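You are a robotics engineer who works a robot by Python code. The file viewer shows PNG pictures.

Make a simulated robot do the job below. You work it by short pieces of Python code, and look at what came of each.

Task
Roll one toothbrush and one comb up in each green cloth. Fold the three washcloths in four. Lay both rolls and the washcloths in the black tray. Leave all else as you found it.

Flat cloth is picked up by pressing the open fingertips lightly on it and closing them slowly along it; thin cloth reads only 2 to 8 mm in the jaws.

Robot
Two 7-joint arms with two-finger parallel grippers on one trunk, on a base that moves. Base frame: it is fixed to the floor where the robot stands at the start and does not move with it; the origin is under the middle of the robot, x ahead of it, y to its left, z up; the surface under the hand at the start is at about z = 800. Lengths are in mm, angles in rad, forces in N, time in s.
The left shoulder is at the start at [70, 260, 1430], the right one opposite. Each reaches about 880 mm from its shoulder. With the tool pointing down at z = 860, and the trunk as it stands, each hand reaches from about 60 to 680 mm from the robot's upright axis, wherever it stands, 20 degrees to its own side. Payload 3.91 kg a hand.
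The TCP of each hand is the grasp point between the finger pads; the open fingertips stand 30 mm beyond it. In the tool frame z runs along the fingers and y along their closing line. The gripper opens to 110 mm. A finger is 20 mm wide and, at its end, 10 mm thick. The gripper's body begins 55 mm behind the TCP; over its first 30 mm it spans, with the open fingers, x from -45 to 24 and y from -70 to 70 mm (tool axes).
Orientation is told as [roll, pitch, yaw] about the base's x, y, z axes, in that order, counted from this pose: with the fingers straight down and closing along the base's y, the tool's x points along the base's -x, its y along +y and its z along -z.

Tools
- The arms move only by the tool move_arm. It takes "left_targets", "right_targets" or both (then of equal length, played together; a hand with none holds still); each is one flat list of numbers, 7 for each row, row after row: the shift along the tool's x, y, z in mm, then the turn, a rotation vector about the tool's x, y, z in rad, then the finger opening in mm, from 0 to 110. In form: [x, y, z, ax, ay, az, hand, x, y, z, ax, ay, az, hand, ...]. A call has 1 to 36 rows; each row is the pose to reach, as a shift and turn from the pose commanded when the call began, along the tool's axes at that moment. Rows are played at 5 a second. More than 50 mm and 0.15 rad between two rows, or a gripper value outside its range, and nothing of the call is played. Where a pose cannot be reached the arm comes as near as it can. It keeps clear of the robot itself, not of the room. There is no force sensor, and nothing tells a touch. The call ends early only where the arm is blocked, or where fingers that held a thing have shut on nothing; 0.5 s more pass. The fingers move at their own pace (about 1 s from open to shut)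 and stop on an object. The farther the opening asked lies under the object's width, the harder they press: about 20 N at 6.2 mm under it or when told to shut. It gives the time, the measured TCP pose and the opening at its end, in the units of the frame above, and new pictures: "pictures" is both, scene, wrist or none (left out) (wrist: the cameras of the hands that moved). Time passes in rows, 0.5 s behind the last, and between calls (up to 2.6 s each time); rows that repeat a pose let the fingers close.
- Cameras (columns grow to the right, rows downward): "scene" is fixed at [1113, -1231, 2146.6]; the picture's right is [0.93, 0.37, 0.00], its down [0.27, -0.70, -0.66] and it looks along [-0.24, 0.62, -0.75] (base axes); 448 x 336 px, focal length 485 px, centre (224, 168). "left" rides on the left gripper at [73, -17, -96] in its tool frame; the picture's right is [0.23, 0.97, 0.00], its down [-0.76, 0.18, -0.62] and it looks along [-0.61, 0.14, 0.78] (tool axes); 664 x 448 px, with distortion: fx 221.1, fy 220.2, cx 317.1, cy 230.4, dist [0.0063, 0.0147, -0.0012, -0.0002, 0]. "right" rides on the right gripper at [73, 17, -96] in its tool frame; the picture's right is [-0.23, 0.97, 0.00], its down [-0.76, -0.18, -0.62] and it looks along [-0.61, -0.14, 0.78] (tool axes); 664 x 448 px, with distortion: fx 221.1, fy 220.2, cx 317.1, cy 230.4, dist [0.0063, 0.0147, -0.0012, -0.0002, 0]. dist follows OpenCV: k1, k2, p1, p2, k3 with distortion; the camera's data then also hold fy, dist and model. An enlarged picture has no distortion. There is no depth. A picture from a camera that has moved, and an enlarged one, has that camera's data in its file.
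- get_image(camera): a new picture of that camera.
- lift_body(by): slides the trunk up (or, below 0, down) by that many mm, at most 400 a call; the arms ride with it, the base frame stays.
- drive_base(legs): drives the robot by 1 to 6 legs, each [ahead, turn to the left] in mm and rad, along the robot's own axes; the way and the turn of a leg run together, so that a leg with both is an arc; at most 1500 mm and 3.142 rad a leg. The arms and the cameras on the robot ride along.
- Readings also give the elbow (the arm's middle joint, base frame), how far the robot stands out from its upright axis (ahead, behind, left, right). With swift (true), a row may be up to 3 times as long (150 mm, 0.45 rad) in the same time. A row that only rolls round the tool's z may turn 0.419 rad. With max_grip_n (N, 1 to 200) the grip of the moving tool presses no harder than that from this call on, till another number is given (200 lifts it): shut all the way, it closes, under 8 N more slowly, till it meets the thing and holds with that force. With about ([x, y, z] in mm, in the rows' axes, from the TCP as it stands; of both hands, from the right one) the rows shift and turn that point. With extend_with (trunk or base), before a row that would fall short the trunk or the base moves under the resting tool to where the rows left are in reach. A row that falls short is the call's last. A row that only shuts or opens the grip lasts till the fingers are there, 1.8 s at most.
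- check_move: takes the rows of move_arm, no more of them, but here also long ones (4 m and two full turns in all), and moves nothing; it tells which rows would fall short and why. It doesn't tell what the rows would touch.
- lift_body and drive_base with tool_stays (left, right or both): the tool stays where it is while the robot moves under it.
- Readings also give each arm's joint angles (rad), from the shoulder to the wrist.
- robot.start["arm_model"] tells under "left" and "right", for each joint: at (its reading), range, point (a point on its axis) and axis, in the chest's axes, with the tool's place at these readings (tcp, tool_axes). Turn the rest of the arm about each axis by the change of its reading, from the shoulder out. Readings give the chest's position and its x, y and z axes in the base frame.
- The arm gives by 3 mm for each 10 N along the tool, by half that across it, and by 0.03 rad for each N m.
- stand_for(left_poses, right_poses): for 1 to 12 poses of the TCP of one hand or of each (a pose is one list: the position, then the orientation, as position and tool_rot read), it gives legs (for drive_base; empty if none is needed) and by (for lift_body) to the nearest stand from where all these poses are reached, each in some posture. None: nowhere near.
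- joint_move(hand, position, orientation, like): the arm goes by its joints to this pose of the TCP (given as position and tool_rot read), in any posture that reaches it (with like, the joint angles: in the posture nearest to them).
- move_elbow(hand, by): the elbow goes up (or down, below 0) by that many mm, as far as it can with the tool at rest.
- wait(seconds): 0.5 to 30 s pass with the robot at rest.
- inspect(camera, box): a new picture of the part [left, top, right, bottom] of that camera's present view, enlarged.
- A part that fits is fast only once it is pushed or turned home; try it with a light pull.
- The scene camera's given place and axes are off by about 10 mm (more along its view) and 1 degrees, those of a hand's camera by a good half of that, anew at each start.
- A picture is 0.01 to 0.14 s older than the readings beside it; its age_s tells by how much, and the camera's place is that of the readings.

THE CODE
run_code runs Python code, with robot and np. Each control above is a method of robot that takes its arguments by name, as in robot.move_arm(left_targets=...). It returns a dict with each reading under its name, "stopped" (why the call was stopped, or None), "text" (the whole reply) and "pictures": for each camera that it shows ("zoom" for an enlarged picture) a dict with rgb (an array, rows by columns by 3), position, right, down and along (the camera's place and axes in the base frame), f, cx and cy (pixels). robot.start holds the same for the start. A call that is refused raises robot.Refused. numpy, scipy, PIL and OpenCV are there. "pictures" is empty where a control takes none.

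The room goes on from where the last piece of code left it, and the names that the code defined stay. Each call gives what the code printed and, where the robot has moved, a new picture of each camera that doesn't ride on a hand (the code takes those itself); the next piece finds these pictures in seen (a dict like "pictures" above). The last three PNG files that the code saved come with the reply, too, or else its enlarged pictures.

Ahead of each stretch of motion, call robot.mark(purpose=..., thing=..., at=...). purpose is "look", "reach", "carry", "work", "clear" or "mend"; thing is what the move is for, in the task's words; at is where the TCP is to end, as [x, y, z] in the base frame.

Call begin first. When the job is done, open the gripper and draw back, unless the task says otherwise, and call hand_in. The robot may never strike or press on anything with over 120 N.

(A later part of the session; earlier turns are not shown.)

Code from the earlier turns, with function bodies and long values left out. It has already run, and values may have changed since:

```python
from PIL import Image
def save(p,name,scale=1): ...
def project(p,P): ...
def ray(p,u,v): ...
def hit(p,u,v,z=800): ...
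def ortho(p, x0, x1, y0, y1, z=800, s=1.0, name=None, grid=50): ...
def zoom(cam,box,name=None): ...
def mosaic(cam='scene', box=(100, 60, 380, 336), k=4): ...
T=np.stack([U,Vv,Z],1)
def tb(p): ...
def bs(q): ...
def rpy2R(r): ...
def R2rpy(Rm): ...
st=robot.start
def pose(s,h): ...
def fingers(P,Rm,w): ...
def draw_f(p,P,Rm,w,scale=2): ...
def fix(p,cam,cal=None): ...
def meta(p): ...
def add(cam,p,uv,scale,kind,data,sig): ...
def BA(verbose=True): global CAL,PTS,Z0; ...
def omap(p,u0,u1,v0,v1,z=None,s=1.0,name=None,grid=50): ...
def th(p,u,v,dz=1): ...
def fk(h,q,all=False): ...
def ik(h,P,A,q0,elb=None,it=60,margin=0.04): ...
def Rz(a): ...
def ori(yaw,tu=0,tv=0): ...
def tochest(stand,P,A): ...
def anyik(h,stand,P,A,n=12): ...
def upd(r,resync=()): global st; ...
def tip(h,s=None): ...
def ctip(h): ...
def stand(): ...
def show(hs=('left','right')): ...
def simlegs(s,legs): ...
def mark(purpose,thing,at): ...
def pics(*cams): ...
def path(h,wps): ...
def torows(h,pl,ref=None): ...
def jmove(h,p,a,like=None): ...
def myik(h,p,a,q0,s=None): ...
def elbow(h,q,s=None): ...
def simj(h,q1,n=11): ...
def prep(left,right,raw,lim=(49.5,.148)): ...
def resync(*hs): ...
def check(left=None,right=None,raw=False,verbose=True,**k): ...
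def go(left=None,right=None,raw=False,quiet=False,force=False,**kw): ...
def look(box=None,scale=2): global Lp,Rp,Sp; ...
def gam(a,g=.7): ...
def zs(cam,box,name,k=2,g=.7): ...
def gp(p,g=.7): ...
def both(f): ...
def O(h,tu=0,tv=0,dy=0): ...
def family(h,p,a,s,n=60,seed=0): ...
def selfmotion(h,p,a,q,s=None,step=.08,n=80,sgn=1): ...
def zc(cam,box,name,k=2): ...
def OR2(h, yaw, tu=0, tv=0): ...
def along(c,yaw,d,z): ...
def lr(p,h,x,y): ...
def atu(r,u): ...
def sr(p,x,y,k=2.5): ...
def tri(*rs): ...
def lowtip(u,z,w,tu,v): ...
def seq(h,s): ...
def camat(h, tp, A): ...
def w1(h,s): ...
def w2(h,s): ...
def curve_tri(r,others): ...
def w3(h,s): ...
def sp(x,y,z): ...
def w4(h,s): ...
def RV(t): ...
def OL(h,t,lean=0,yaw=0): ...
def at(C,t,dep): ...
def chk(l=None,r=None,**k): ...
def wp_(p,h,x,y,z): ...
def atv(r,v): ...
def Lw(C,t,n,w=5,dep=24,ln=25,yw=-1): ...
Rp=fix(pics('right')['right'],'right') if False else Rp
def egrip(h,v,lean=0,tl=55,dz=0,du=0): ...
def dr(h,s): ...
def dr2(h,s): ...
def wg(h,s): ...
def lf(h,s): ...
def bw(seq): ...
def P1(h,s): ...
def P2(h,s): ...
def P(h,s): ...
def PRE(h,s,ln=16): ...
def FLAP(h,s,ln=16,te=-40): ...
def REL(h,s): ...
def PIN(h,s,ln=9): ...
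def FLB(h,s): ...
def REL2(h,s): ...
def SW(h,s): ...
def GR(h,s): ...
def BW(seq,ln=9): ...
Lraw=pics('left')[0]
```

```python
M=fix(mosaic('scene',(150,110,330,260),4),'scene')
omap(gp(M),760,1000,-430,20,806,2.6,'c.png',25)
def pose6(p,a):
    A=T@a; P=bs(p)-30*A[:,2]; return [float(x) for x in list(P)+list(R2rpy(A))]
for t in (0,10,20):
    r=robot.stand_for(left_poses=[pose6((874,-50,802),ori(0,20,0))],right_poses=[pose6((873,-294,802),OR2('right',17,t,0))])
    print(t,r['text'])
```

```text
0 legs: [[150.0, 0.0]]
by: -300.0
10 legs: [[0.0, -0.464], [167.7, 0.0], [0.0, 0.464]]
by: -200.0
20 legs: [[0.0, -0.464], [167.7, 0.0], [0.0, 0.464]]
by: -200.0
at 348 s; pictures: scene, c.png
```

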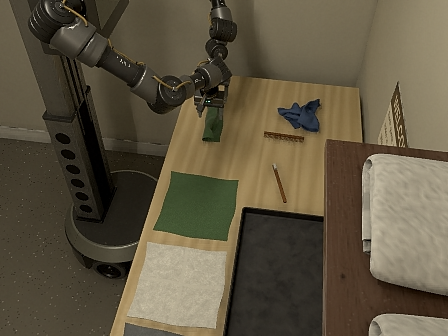

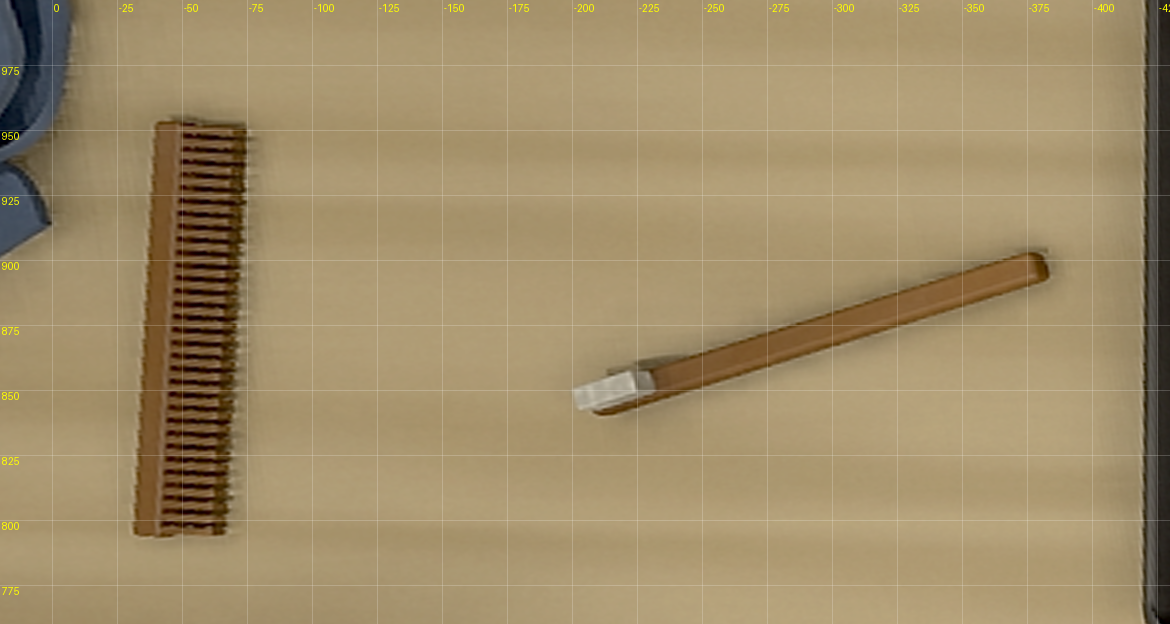

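```python
def feas(h,p,a,s,seeds=None):
    best=None
    sd=seeds or [st[h+'_joint angles'],[1.0,.3,-1.8,1.2,-.8,-.3,.8],[.5,0,-.2,1.2,0,-1.2,0],[1.3,.2,-1.5,.8,-1,0,1.5],[1.3,.2,-.5,.8,0,-1.5,0]]
    for q0 in sd:
        q,ok=myik(h,p,a,q0,s)
        if ok: return q.round(2)
    return None
for u0 in (131,181,231):
  for zc_ in (1430,1330,1230,1130):
    s=(u0,-82,-1.2,zc_)
    print(u0,zc_,'comb',[(t,feas('left',(873,-51,802),ori(-3,t,0),s) is not None) for t in (10,20,30,40)],'brush',[(t,l,feas('right',(872,-294,802),OL('right',t,l,17),s) is not None) for t,l in ((0,0),(6,0),(6,-15),(6,15))])
```

```text
131 1430 comb [(10, False), (20, False), (30, False), (40, False)] brush [(0, 0, False), (6, 0, False), (6, -15, False), (6, 15, False)]
131 1330 comb [(10, False), (20, False), (30, True), (40, True)] brush [(0, 0, False), (6, 0, False), (6, -15, False), (6, 15, False)]
131 1230 comb [(10, False), (20, True), (30, True), (40, True)] brush [(0, 0, False), (6, 0, True), (6, -15, True), (6, 15, False)]
131 1130 comb [(10, True), (20, True), (30, True), (40, True)] brush [(0, 0, True), (6, 0, True), (6, -15, True), (6, 15, True)]
181 1430 comb [(10, False), (20, False), (30, False), (40, False)] brush [(0, 0, False), (6, 0, False), (6, -15, False), (6, 15, False)]
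181 1330 comb [(10, False), (20, True), (30, True), (40, True)] brush [(0, 0, False), (6, 0, True), (6, -15, True), (6, 15, False)]
181 1230 comb [(10, True), (20, True), (30, True), (40, True)] brush [(0, 0, True), (6, 0, True), (6, -15, True), (6, 15, True)]
181 1130 comb [(10, True), (20, True), (30, True), (40, True)] brush [(0, 0, True), (6, 0, True), (6, -15, True), (6, 15, True)]
231 1430 comb [(10, False), (20, True), (30, True), (40, True)] brush [(0, 0, False), (6, 0, True), (6, -15, True), (6, 15, False)]
231 1330 comb [(10, True), (20, True), (30, True), (40, True)] brush [(0, 0, True), (6, 0, True), (6, -15, True), (6, 15, True)]
231 1230 comb [(10, True), (20, True), (30, True), (40, True)] brush [(0, 0, True), (6, 0, True), (6, -15, True), (6, 15, True)]
231 1130 comb [(10, True), (20, True), (30, True), (40, True)] brush [(0, 0, True), (6, 0, True), (6, -15, True), (6, 15, True)]
at 348 s; pictures: none, as the robot has not moved
```

```python
AC=Rz(np.radians(-3))@ori(0,14,0); AB=OL('right',2,0,16.3)
L=[((720,-30,900),AC,46,10)]
R=[((670,-275,900),OL('right',6,5,16.3),30,10)]
ok,t=chk(L,R); print(t)
if ok:
    mark('reach','comb and toothbrush',(873,-51,802))
    go(L,R)
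    r=robot.lift_body(by=-290,tool_stays='both'); upd(r,('left','right')); print(r['text'][:300]); show()
```

```text
11 rows: every row is in reach
left tip [719.6 -29.5 899.9] err [-0.4  0.5 -0.1] rot err [0.1 0.3 0.1] w 46.3 q [ 1.08  0.1  -1.54  1.05 -1.11 -0.58  2.35] elb [ 543.  176. 1254.]
right tip [ 670.  -274.7  899.6] err [-0.   0.3 -0.4] rot err [ 0.3 -0.1  0. ] w 30.2 q [ 1.    0.44 -1.36  1.29 -1.21 -0.44  0.37] elb [ 495. -483. 1242.]
t 351.3 stand [ 131.6  -81.1   -1.2 1430.6]
wall s 4.7
time: 356.3
left_position: [702.1, 127.4, 929.3]
left_tool_rot: [0.002, -0.243, 0.169]
left_gripper_width: 46.3
left_joint angles: [1.728, 0.154, -1.658, 1.531, -1.461, -0.079, 2.916]
left_elbow: [525.0, 319.0, 1199.0]
right_position: [712.8, -125.0, 930.4]
right_tool_rot: [-0.108, -0.091, 2.087]
ri
left tip [720.1 -30.4 900.2] err [0. 0. 0.] rot err [0. 0. 0.] w 46.3 q [ 1.73  0.15 -1.66  1.53 -1.46 -0.08  2.92] elb [ 582.  196. 1199.]
right tip [ 670.2 -275.1  900.7] err [0. 0. 0.] rot err [0. 0. 0.] w 30.2 q [ 1.7   0.53 -1.59  1.77 -1.46  0.09  0.94] elb [ 532. -515. 1186.]
t 356.3 stand [ 131.7  -81.9   -1.2 1142. ]
at 356 s; pictures: scene
```

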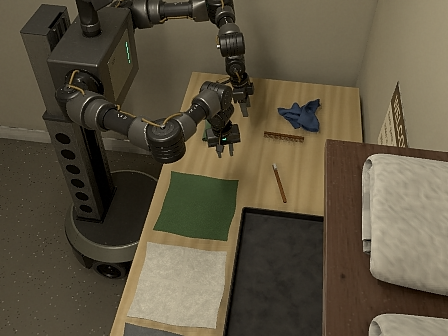

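```python
L=[((840,-47,865),AC,46,5),((868,-51,832),AC,46,3)]
R=[((830,-291,868),AB,30,5),((872,-294,830),AB,28,3)]
ok,t=chk(L+[((873,-51,803),AC,46,2)],R+[((872,-294,801),AB,28,2)]); print(t)
if ok:
    go(L,R)
    look([240,110,345,189])
```

```text
10 rows: right hand would fall short: row 7, 8, 9, 10 (row 7: joint 3 at its end (1 is at the shoulder); short by 22.0 mm and 0.0 rad; another posture of the arm reaches the last pose; with extend_with the robot looks for a place from which the rows are in reach)
at 356 s; pictures: scene
```

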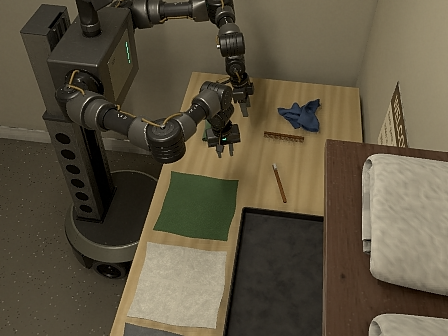

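```python
for t in (2,5,8):
  for ln in (-15,-8,0,8):
    A=OL('right',t,ln,16.3)
    print(t,ln,chk(None,[((830,-291,868),A,30,5),((872,-294,830),A,28,3),((872,-294,801),A,28,2)])[1][:120])
```

```text
2 -15 10 rows: right hand would fall short: row 7, 8, 9, 10 (row 7: joint 3 at its end (1 is at the shoulder); short by 23.0 m
2 -8 10 rows: right hand would fall short: row 7, 8, 9, 10 (row 7: joint 3 at its end (1 is at the shoulder); short by 22.0 m
2 0 10 rows: right hand would fall short: row 7, 8, 9, 10 (row 7: joint 3 at its end (1 is at the shoulder); short by 22.0 m
2 8 10 rows: right hand would fall short: row 6, 7, 8, 9, 10 (row 6: joint 3 at its end (1 is at the shoulder); short by 3.0
5 -15 10 rows: right hand would fall short: row 8, 9, 10 (row 8: joint 3 at its end (1 is at the shoulder); short by 17.0 mm a
5 -8 10 rows: right hand would fall short: row 8, 9, 10 (row 8: joint 3 at its end (1 is at the shoulder); short by 16.0 mm a
5 0 10 rows: right hand would fall short: row 8, 9, 10 (row 8: joint 3 at its end (1 is at the shoulder); short by 16.0 mm a
5 8 10 rows: right hand would fall short: row 8, 9, 10 (row 8: joint 3 at its end (1 is at the shoulder); short by 17.0 mm a
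8 -15 10 rows: every row is in reach
8 -8 10 rows: every row is in reach
8 0 10 rows: every row is in reach
8 8 10 rows: every row is in reach
at 356 s; pictures: scene
```

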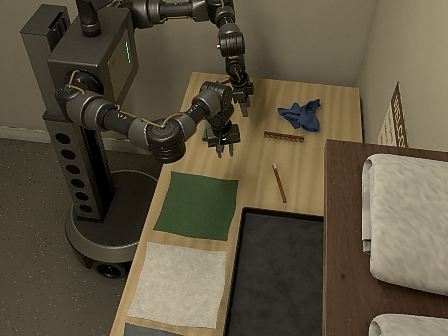

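```python
r=robot.drive_base(legs=[[40,0]]); upd(r,('left','right')); show()
AB=OL('right',0,0,16.3); AC=Rz(np.radians(-3))@ori(0,6,0)
L=[((850,-47,865),AC,46,4),((871,-51,832),AC,46,3)]
R=[((840,-291,868),AB,30,4),((872,-294,830),AB,28,3)]
ok,t=chk(L+[((873,-51,803),AC,46,2)],R+[((872,-294,801),AB,28,2)]); print(t)
if ok:
    go(L,R)
    look([240,110,345,189])
```

```text
left tip [758.6 -32.1 900.8] err [0. 0. 0.] rot err [0. 0. 0.] w 46.3 q [ 1.73  0.15 -1.66  1.53 -1.46 -0.08  2.92] elb [ 622.  195. 1198.]
right tip [ 708.2 -276.7  900.9] err [0. 0. 0.] rot err [0. 0. 0.] w 30.2 q [ 1.7   0.53 -1.59  1.77 -1.46  0.09  0.94] elb [ 571. -516. 1185.]
t 357.8 stand [ 169.6  -82.7   -1.3 1142. ]
9 rows: every row is in reach
left tip [872.2 -50.8 831.7] err [ 1.2  0.2 -0.3] rot err [-0.1 -0.1  0.1] w 46.3 q [ 1.62 -0.31 -2.43  0.39 -1.11  0.74  2.45] elb [ 598.   31. 1137.]
right tip [ 873.3 -294.3  830. ] err [ 1.3 -0.3  0. ] rot err [-0.1 -0.   0.1] w 27.3 q [ 1.65 -0.08 -2.52  0.48 -1.09  0.86  0.42] elb [ 613. -306. 1147.]
t 360.8 stand [ 171.1  -82.8   -1.3 1142.1]
wall s 4.5
at 361 s; pictures: scene, a.png, b.png, c.png
```

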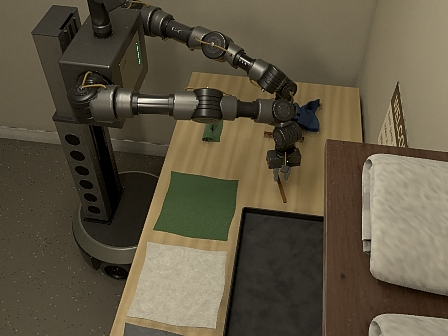

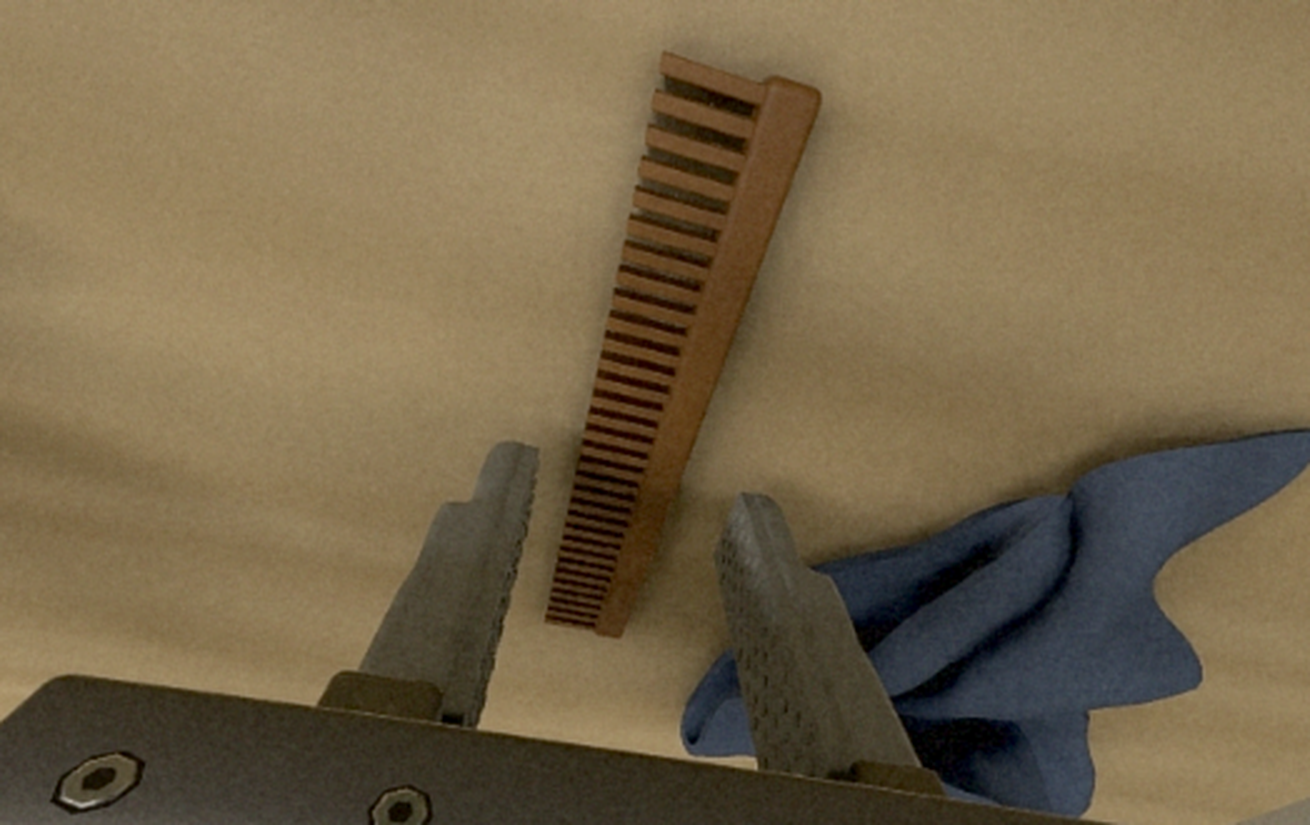

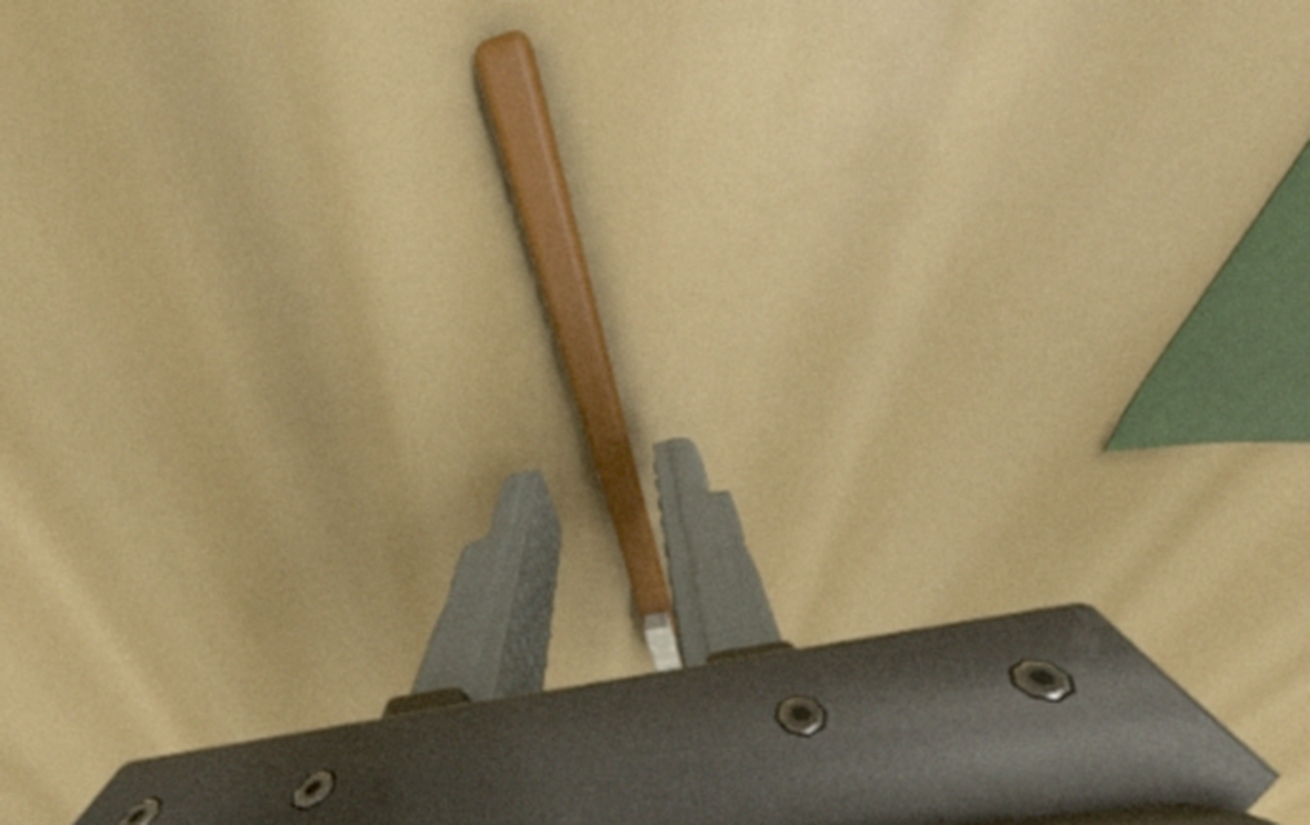

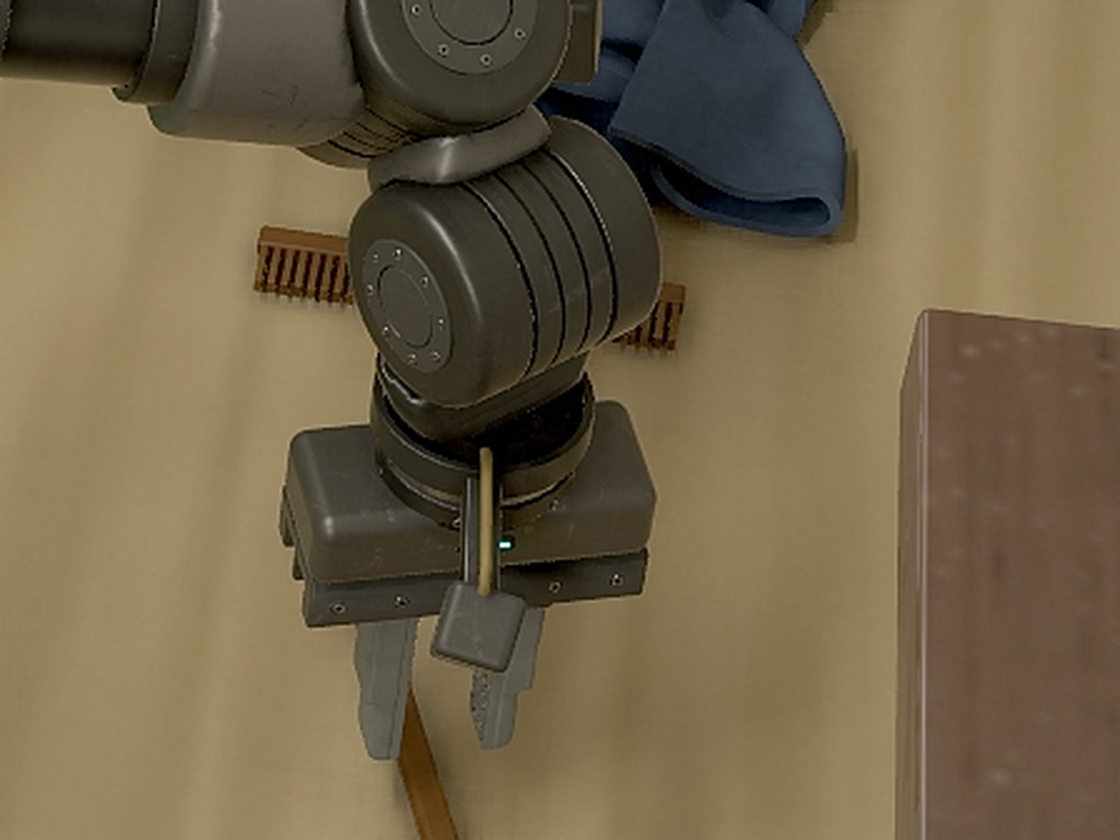

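```python
c=[wp_(Lp,'left',*p) for p in [(663,52,806),(823,88,807),(622,637,807),(546,623,806)]]; print(c,np.mean(c,0))
print(np.degrees(np.arctan2(*(c[2]-c[1])[[1,0]])),np.degrees(np.arctan2(*(c[3]-c[0])[[1,0]])))
b=[wp_(Rp,'right',*p) for p in [(500,36,805),(607,430,805),(652,600,805)]]; print(b); d=b[2]-b[0]; print(np.degrees(np.arctan2(-d[0],d[1])), b[0]+d/np.linalg.norm(d)*90)
print('green2 corner',wp_(Rp,'right',1106,449,801))
```

```text
[array([795.2, -60.8, 806. ]), array([794.8, -32.1, 807. ]), array([951.7, -39.7, 807. ]), array([951. , -68.4, 806. ])] [873.17 -50.25 806.5 ]
-2.7731538614968945 -2.792702365713287
[array([ 896.6, -378.3,  805. ]), array([ 872.7, -299.7,  805. ]), array([ 854. , -236.6,  805. ])]
16.732624733558318 [ 870.69 -292.11  805.  ]
green2 corner [ 722.4 -298.5  801. ]
at 361 s; pictures: none, as the robot has not moved
```

```python
AB=OL('right',0,0,16.7)
pl=(872,-50.3); pr=(869.8,-292)
L=[((*pl,810),AC,40,2),((*pl,801.9),AC,38,2),((*pl,801.9),AC,31,2),((*pl,801.9),AC,25,2),((*pl,801.9),AC,25,1)]
R=[((*pr,810),AB,24,2),((*pr,801),AB,21,2),((*pr,801),AB,14,2),((*pr,801),AB,6,2),((*pr,801),AB,6,1)]
mark('reach','comb and toothbrush',(872,-50,802))
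go(L,R,max_grip_n=10)
look()
```

```text
left tip [873.3 -50.2 801.6] err [ 1.3  0.1 -0.3] rot err [-0.1  0.1  0.1] w 29.4 q [ 1.58 -0.31 -2.52  0.4  -0.99  0.76  2.54] elb [ 598.   33. 1121.]
right tip [ 870.7 -292.1  800.8] err [ 0.9 -0.1 -0.2] rot err [-0.2  0.1  0.2] w 11.4 q [ 1.6  -0.08 -2.52  0.46 -1.05  0.84  0.44] elb [ 612. -305. 1127.]
t 363.3 stand [ 171.1  -82.8   -1.3 1142.7]
wall s 4.8
at 363 s; pictures: scene, a.png, b.png
```

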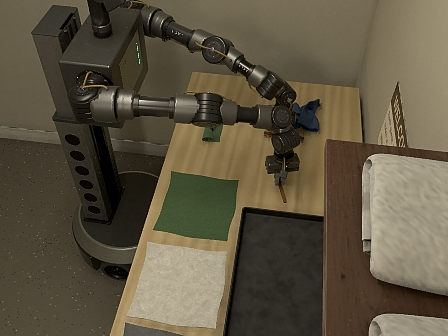

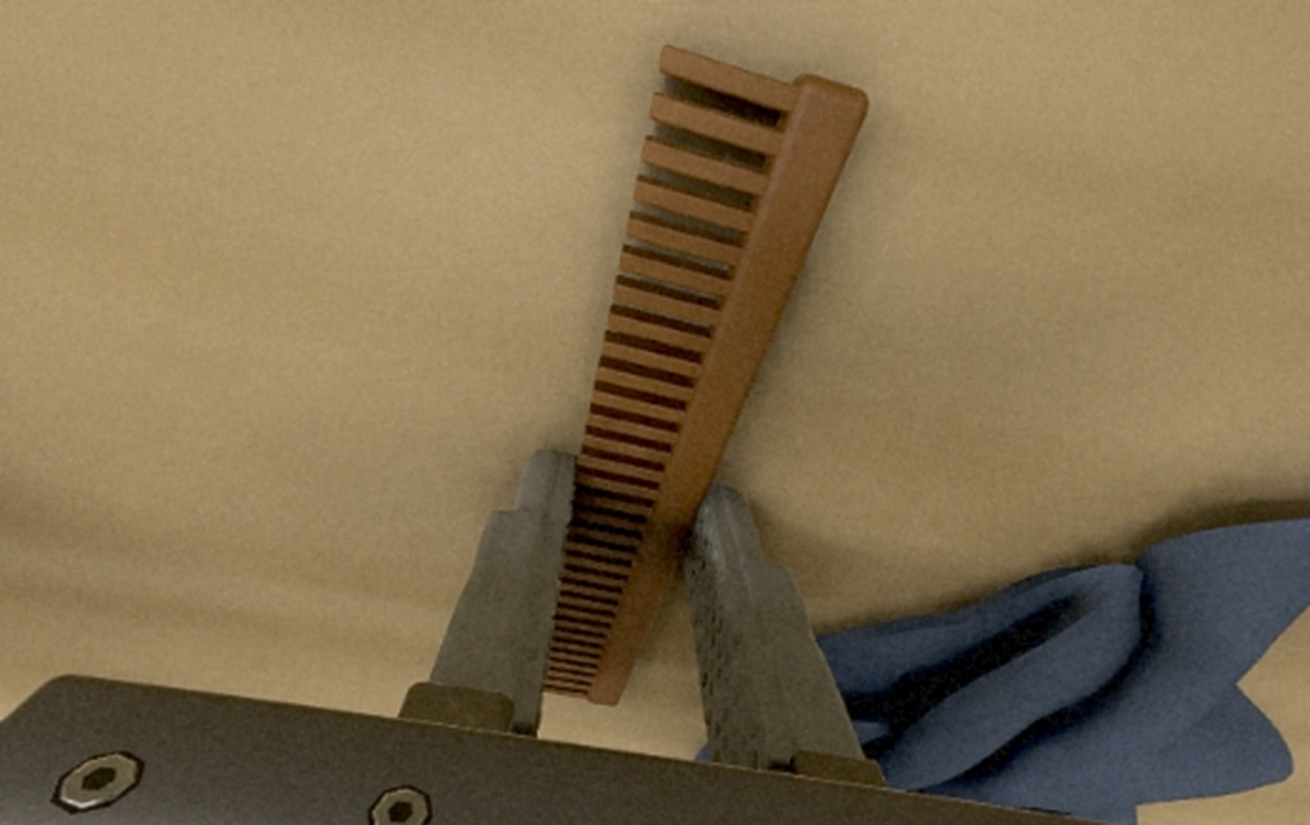

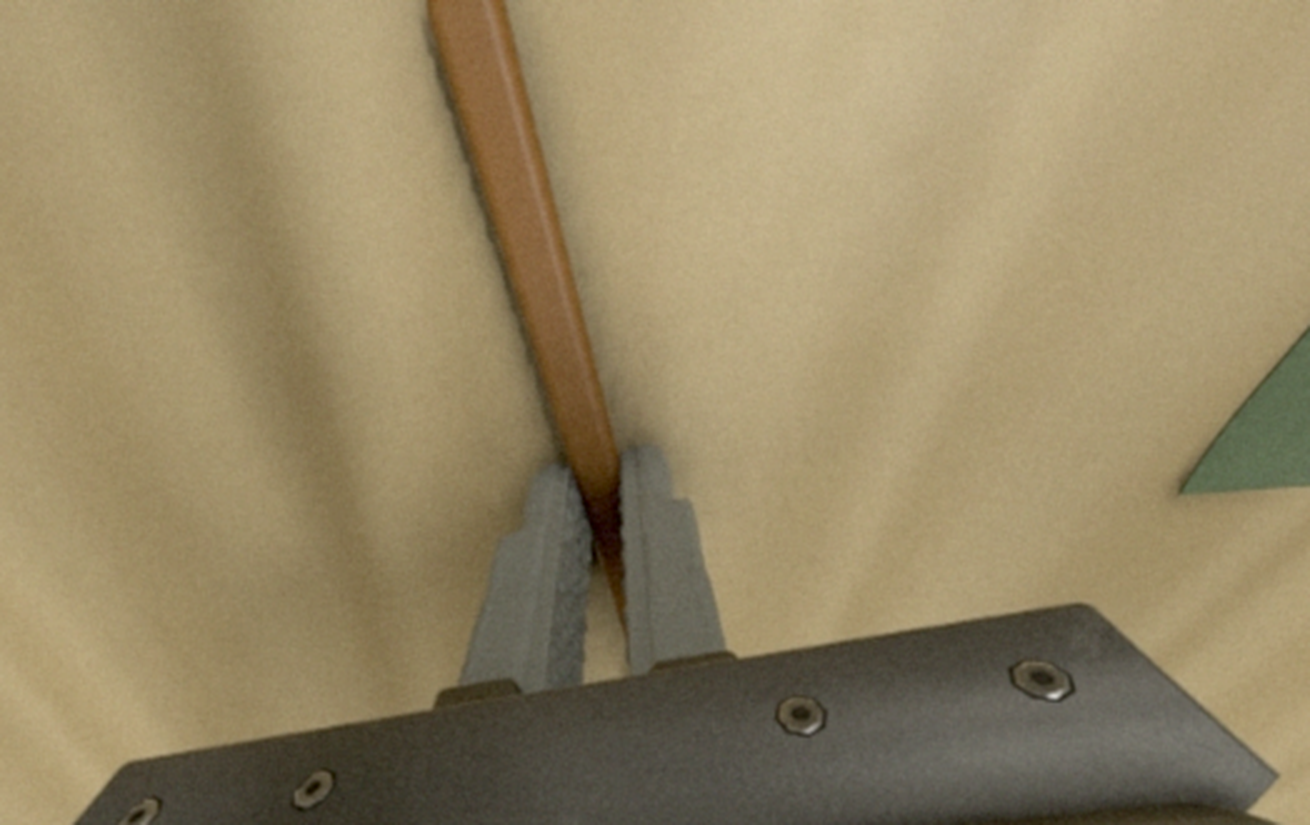

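```python
def AY(y): return Rz(np.radians(y))@ori(0,6,0)
L=[((872,-50,812),AC,25,1),((860,-48,850),AY(-8),25,2),((760,-10,885),AY(-50),25,5),((660,30,890),AY(-90),25,5)]
R=[((870,-292,812),AB,6,1),((858,-290,850),AB,6,2),((755,-250,885),OL('right',0,0,8),6,5),((660,-210,890),OL('right',0,0,0),6,5)]
ok,t=chk(L,R); print(t)
if ok:
    mark('carry','comb and toothbrush',(550,-428,805))
    go(L,R)
    r=robot.lift_body(by=287,tool_stays='both'); upd(r,('left','right')); show(); print(r['stands out'])
    s_=pics('scene')[0]; Image.fromarray(gam(s_['rgb'],.6)).resize((1344,1008),Image.LANCZOS).save('c.png')
    q=fix(s_,'scene')
    for px in [(0,335),(0,250),(0,170),(60,335)]:
        o,d=tb(q['position']),tb(ray(q,*px)); print(px,(o+d*(0-o[2])/d[2]).round(),(o+d*(1100-o[2])/d[2]).round())
```

```text
14 rows: every row is in reach
left tip [661.5  30.3 889.7] err [ 1.5  0.3 -0.3] rot err [-0.1  0.3 -0.3] w 29.4 q [ 2.    0.34 -2.1   1.94 -0.96  0.25  1.61] elb [ 588.  267. 1283.]
right tip [ 661.7 -210.5  889.7] err [ 1.7 -0.5 -0.3] rot err [ 0.   0.2 -0.1] w 11.4 q [ 1.91  0.27 -1.94  1.85 -1.22  0.24  1.54] elb [ 588. -426. 1256.]
t 366.7 stand [ 171.5  -82.8   -1.3 1142.3]
wall s 11.7
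left tip [661.6  30.2 889.4] err [0. 0. 0.] rot err [0. 0. 0.] w 29.4 q [ 1.42  0.2  -2.32  1.49 -0.68 -0.07  1.33] elb [ 615.  219. 1351.]
right tip [ 661.2 -209.8  890. ] err [0. 0. 0.] rot err [0. 0. 0.] w 11.4 q [ 1.36  0.14 -2.2   1.41 -0.89 -0.11  1.27] elb [ 601. -381. 1335.]
t 371.6 stand [ 171.1  -82.6   -1.3 1430.5]
[560.0, 280.0, 390.0, 370.0]
(0, 335) [-292. -695.    0.] [  278. -1081.  1100.]
(0, 250) [-493. -271.    0.] [ 180. -874. 1100.]
(0, 170) [-739.  250.    0.] [  60. -619. 1100.]
(60, 335) [ -24. -656.    0.] [  409. -1062.  1100.]
at 372 s; pictures: scene, c.png
```

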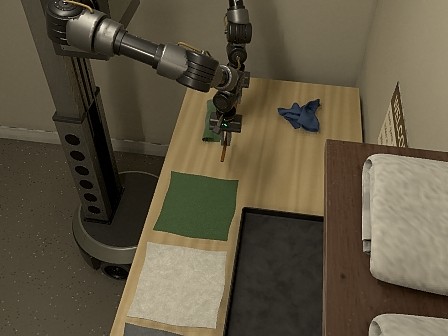

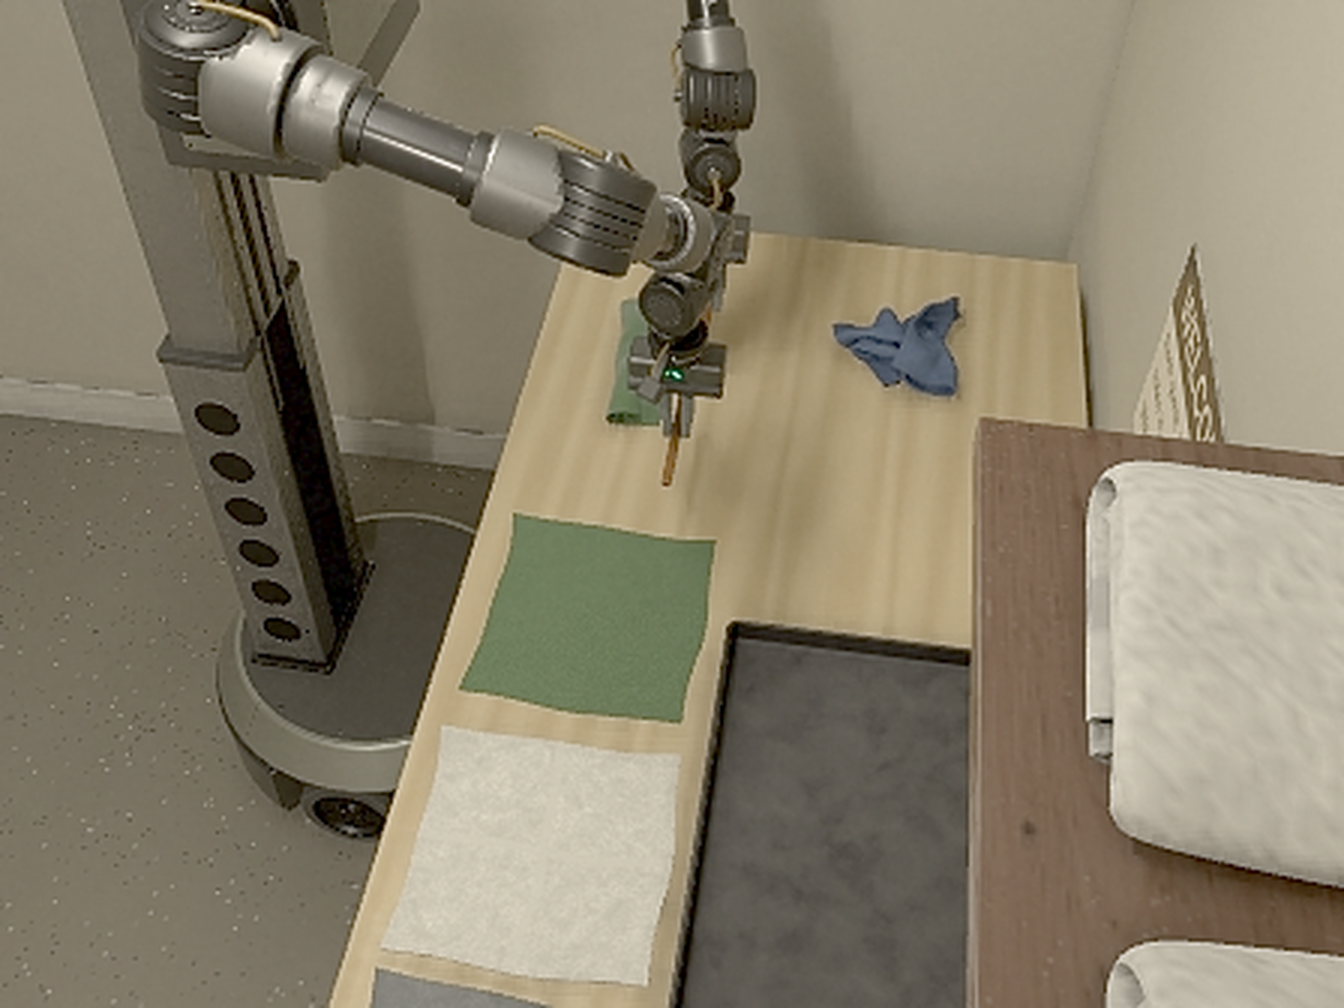

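```python
def legs_to(u,v,hd=0,back=False):
    s=stand(); d=np.array([u-s[0],v-s[1]]); a=np.arctan2(d[1],d[0])
    if back: a=(a+2*np.pi)%(2*np.pi)-np.pi
    return [[0.,float(a-np.radians(s[2]))],[float(np.linalg.norm(d))*(-1 if back else 1),0.],[0.,float(np.radians(hd)-a)]]
lg=legs_to(131,-428); print(lg,simlegs(stand(),lg))
r=robot.drive_base(legs=lg); upd(r,('left','right')); show()
look([140,160,260,250])
```

```text
[[0.0, -1.663592321193002], [347.68080150932263, 0.0], [0.0, 1.6864415357080917]] [ 131. -428.    0.]
left tip [ 612.9 -295.5  889.7] err [0. 0. 0.] rot err [0. 0. 0.] w 29.4 q [ 1.41  0.2  -2.31  1.49 -0.69 -0.07  1.33] elb [ 559. -108. 1351.]
right tip [ 623.8 -536.   889.7] err [0. 0. 0.] rot err [0. 0. 0.] w 11.4 q [ 1.36  0.14 -2.19  1.4  -0.9  -0.1   1.27] elb [ 570. -709. 1334.]
t 382.3 stand [ 128.2 -430.1    1.2 1430.5]
at 382 s; pictures: scene, a.png, b.png, c.png
```

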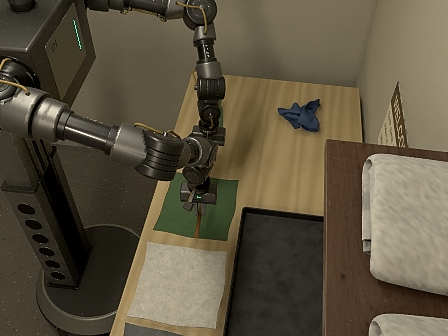

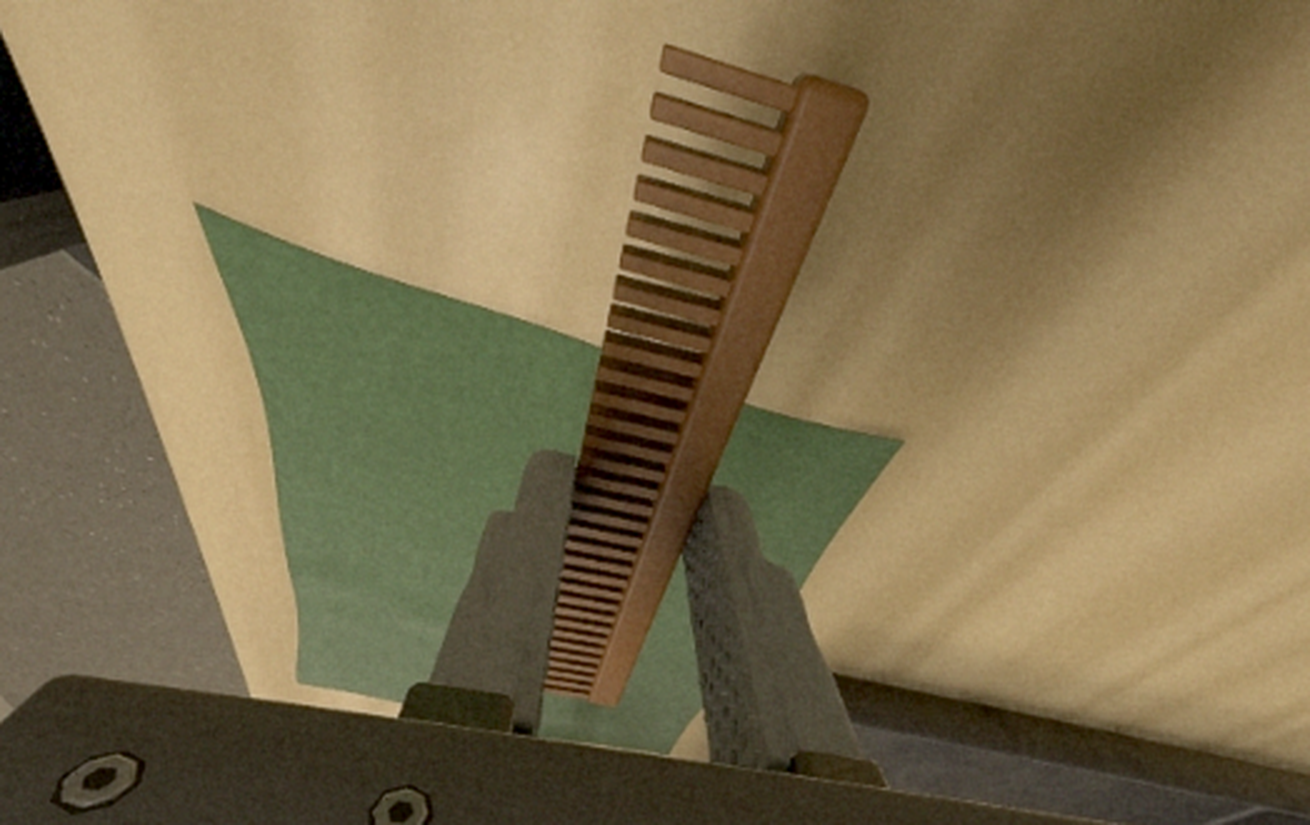

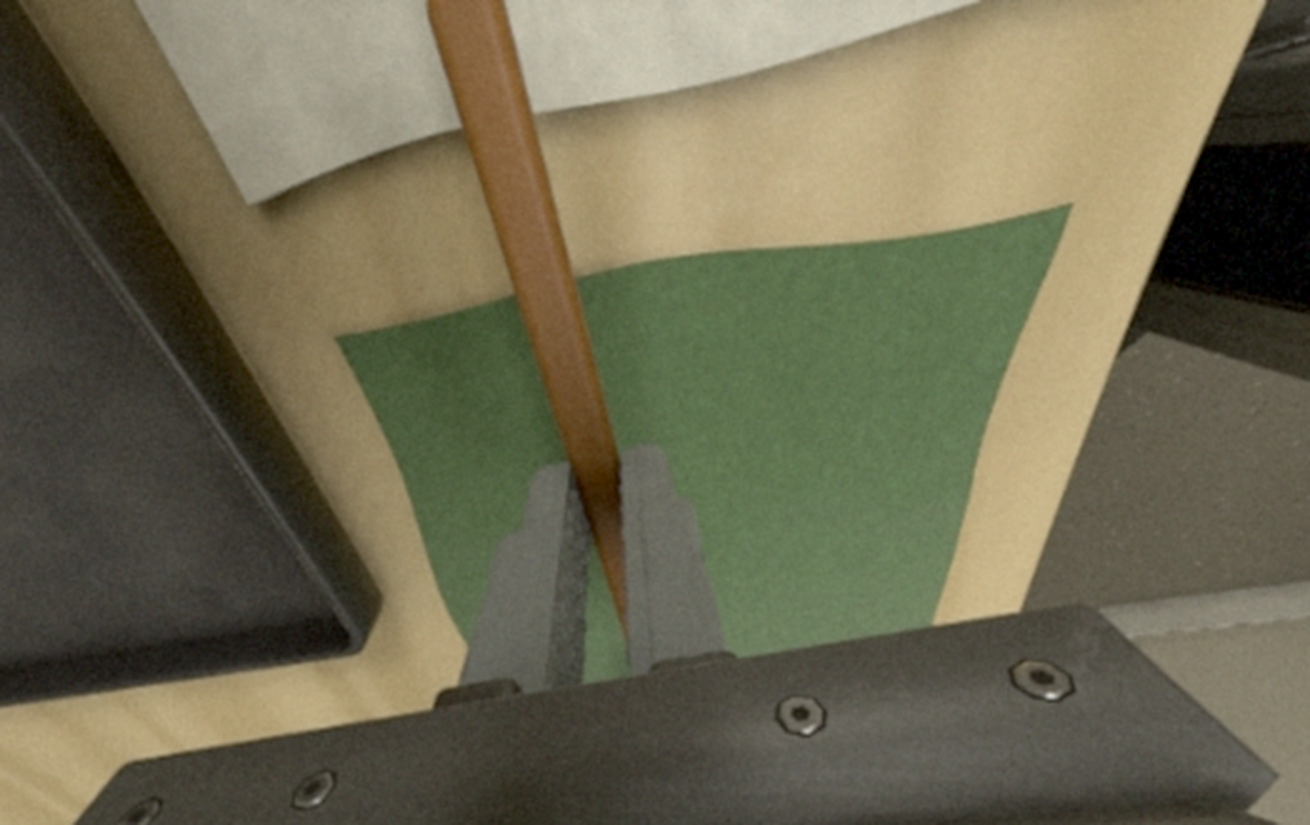

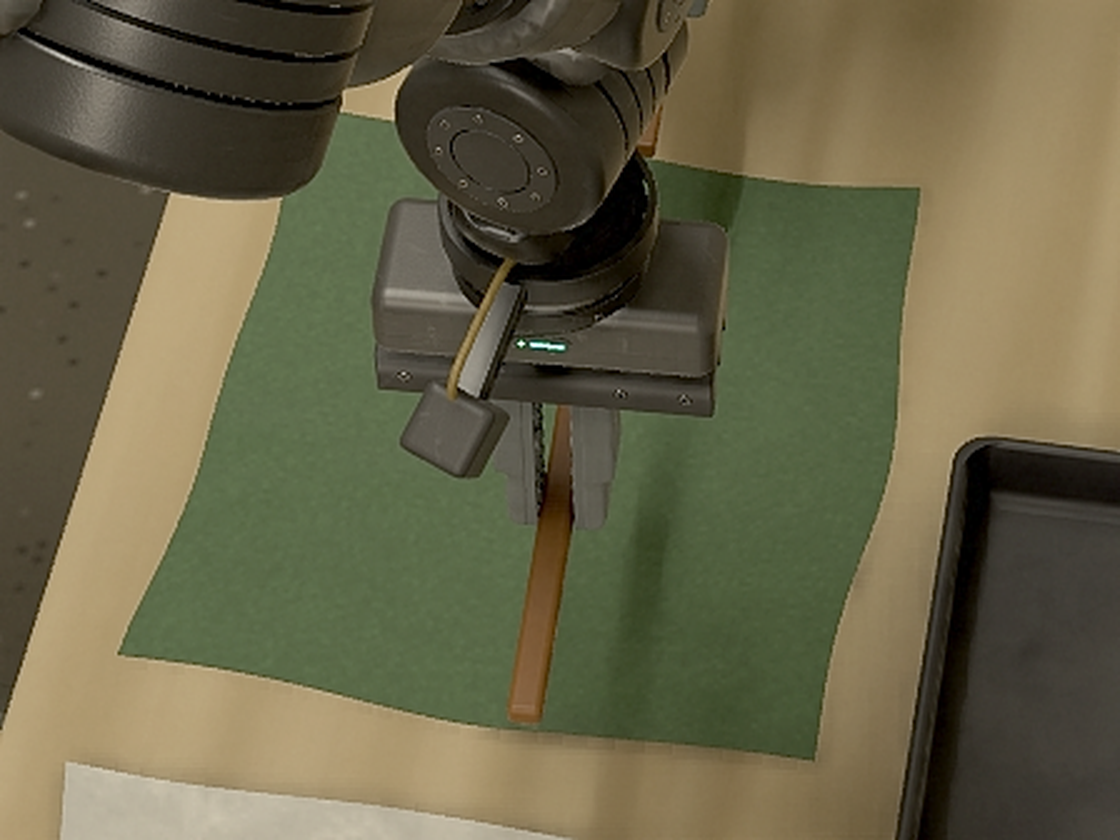

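```python
print('L',[wp_(Lp,'left',*p,801) for p in [(194,203),(904,441),(297,682),(268,430),(290,580)]],'rim',wp_(Lp,'left',100,280,799.5),wp_(Lp,'left',240,670,799.5))
print('R',[wp_(Rp,'right',*p,801) for p in [(1073,204),(336,337),(985,440),(935,620)]],'rim',wp_(Rp,'right',1180,190,799.5),wp_(Rp,'right',1040,570,799.5))
print('S',[sp(*p,801) for p in [(118,653),(814,759),(920,189),(210,440),(893,450)]],'rim',sp(80,480,799.5))
print('tray corner',tri(lr(Rp,'right',362,645),sr(Sp,968,440)))
```

```text
L [array([ 470.6, -288.3,  801. ]), array([ 721.9, -297.5,  801. ]), array([ 466.1, -552.4,  801. ]), array([ 478.3, -364.8,  801. ]), array([ 474.6, -455. ,  801. ])] rim [ 433.6 -322.1  799.5] [ 432.4 -552.2  799.5]
R [array([ 465.8, -559.2,  801. ]), array([ 716.7, -568. ,  801. ]), array([ 474.5, -479.6,  801. ]), array([ 478.2, -377. ,  801. ])] rim [ 433.9 -555.3  799.5] [ 432.  -400.4  799.5]
S [array([ 465.3, -560.3,  801. ]), array([ 718.7, -567.9,  801. ]), array([ 723.4, -299.7,  801. ]), array([ 476.3, -461.8,  801. ]), array([ 729.1, -428.3,  801. ])] rim [ 432.5 -486.   799.5]
tray corner (array([ 757.8, -443.6,  830.3]), [1.3, 1.3])
at 382 s; pictures: none, as the robot has not moved
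```

```python
ACp=AY(-91.2); ABp=OL('right',0,0,-1.2)
L=[((585,-360,860),ACp,25,3),((559,-420,822),ACp,25,3),((557,-426,809),ACp,25,2),((557,-426,804.4),ACp,25,2)]
R=[((595,-610,880),ABp,6,3),((560,-630,860),ABp,6,3)]
ok,t=chk(L,R); print(t)
if ok:
    mark('carry','comb',(557,-426,804))
    go(L,R)
    look([140,160,260,250])
```

```text
10 rows: every row is in reach
left tip [ 557.3 -425.7  804.8] err [0.3 0.3 0.4] rot err [-0.1 -0.1  0.1] w 29.4 q [ 1.1  -0.07 -2.15  1.16 -0.8  -0.2   1.23] elb [ 521. -214. 1245.]
right tip [ 560.2 -629.5  860.6] err [0.2 0.5 0.6] rot err [-0.1  0.1  0.2] w 11.4 q [ 1.27  0.41 -2.18  1.64 -0.86 -0.32  1.24] elb [ 541. -809. 1308.]
t 385.3 stand [ 128.1 -429.8    1.2 1430.8]
wall s 7.7
at 385 s; pictures: scene, a.png, b.png, c.png
```

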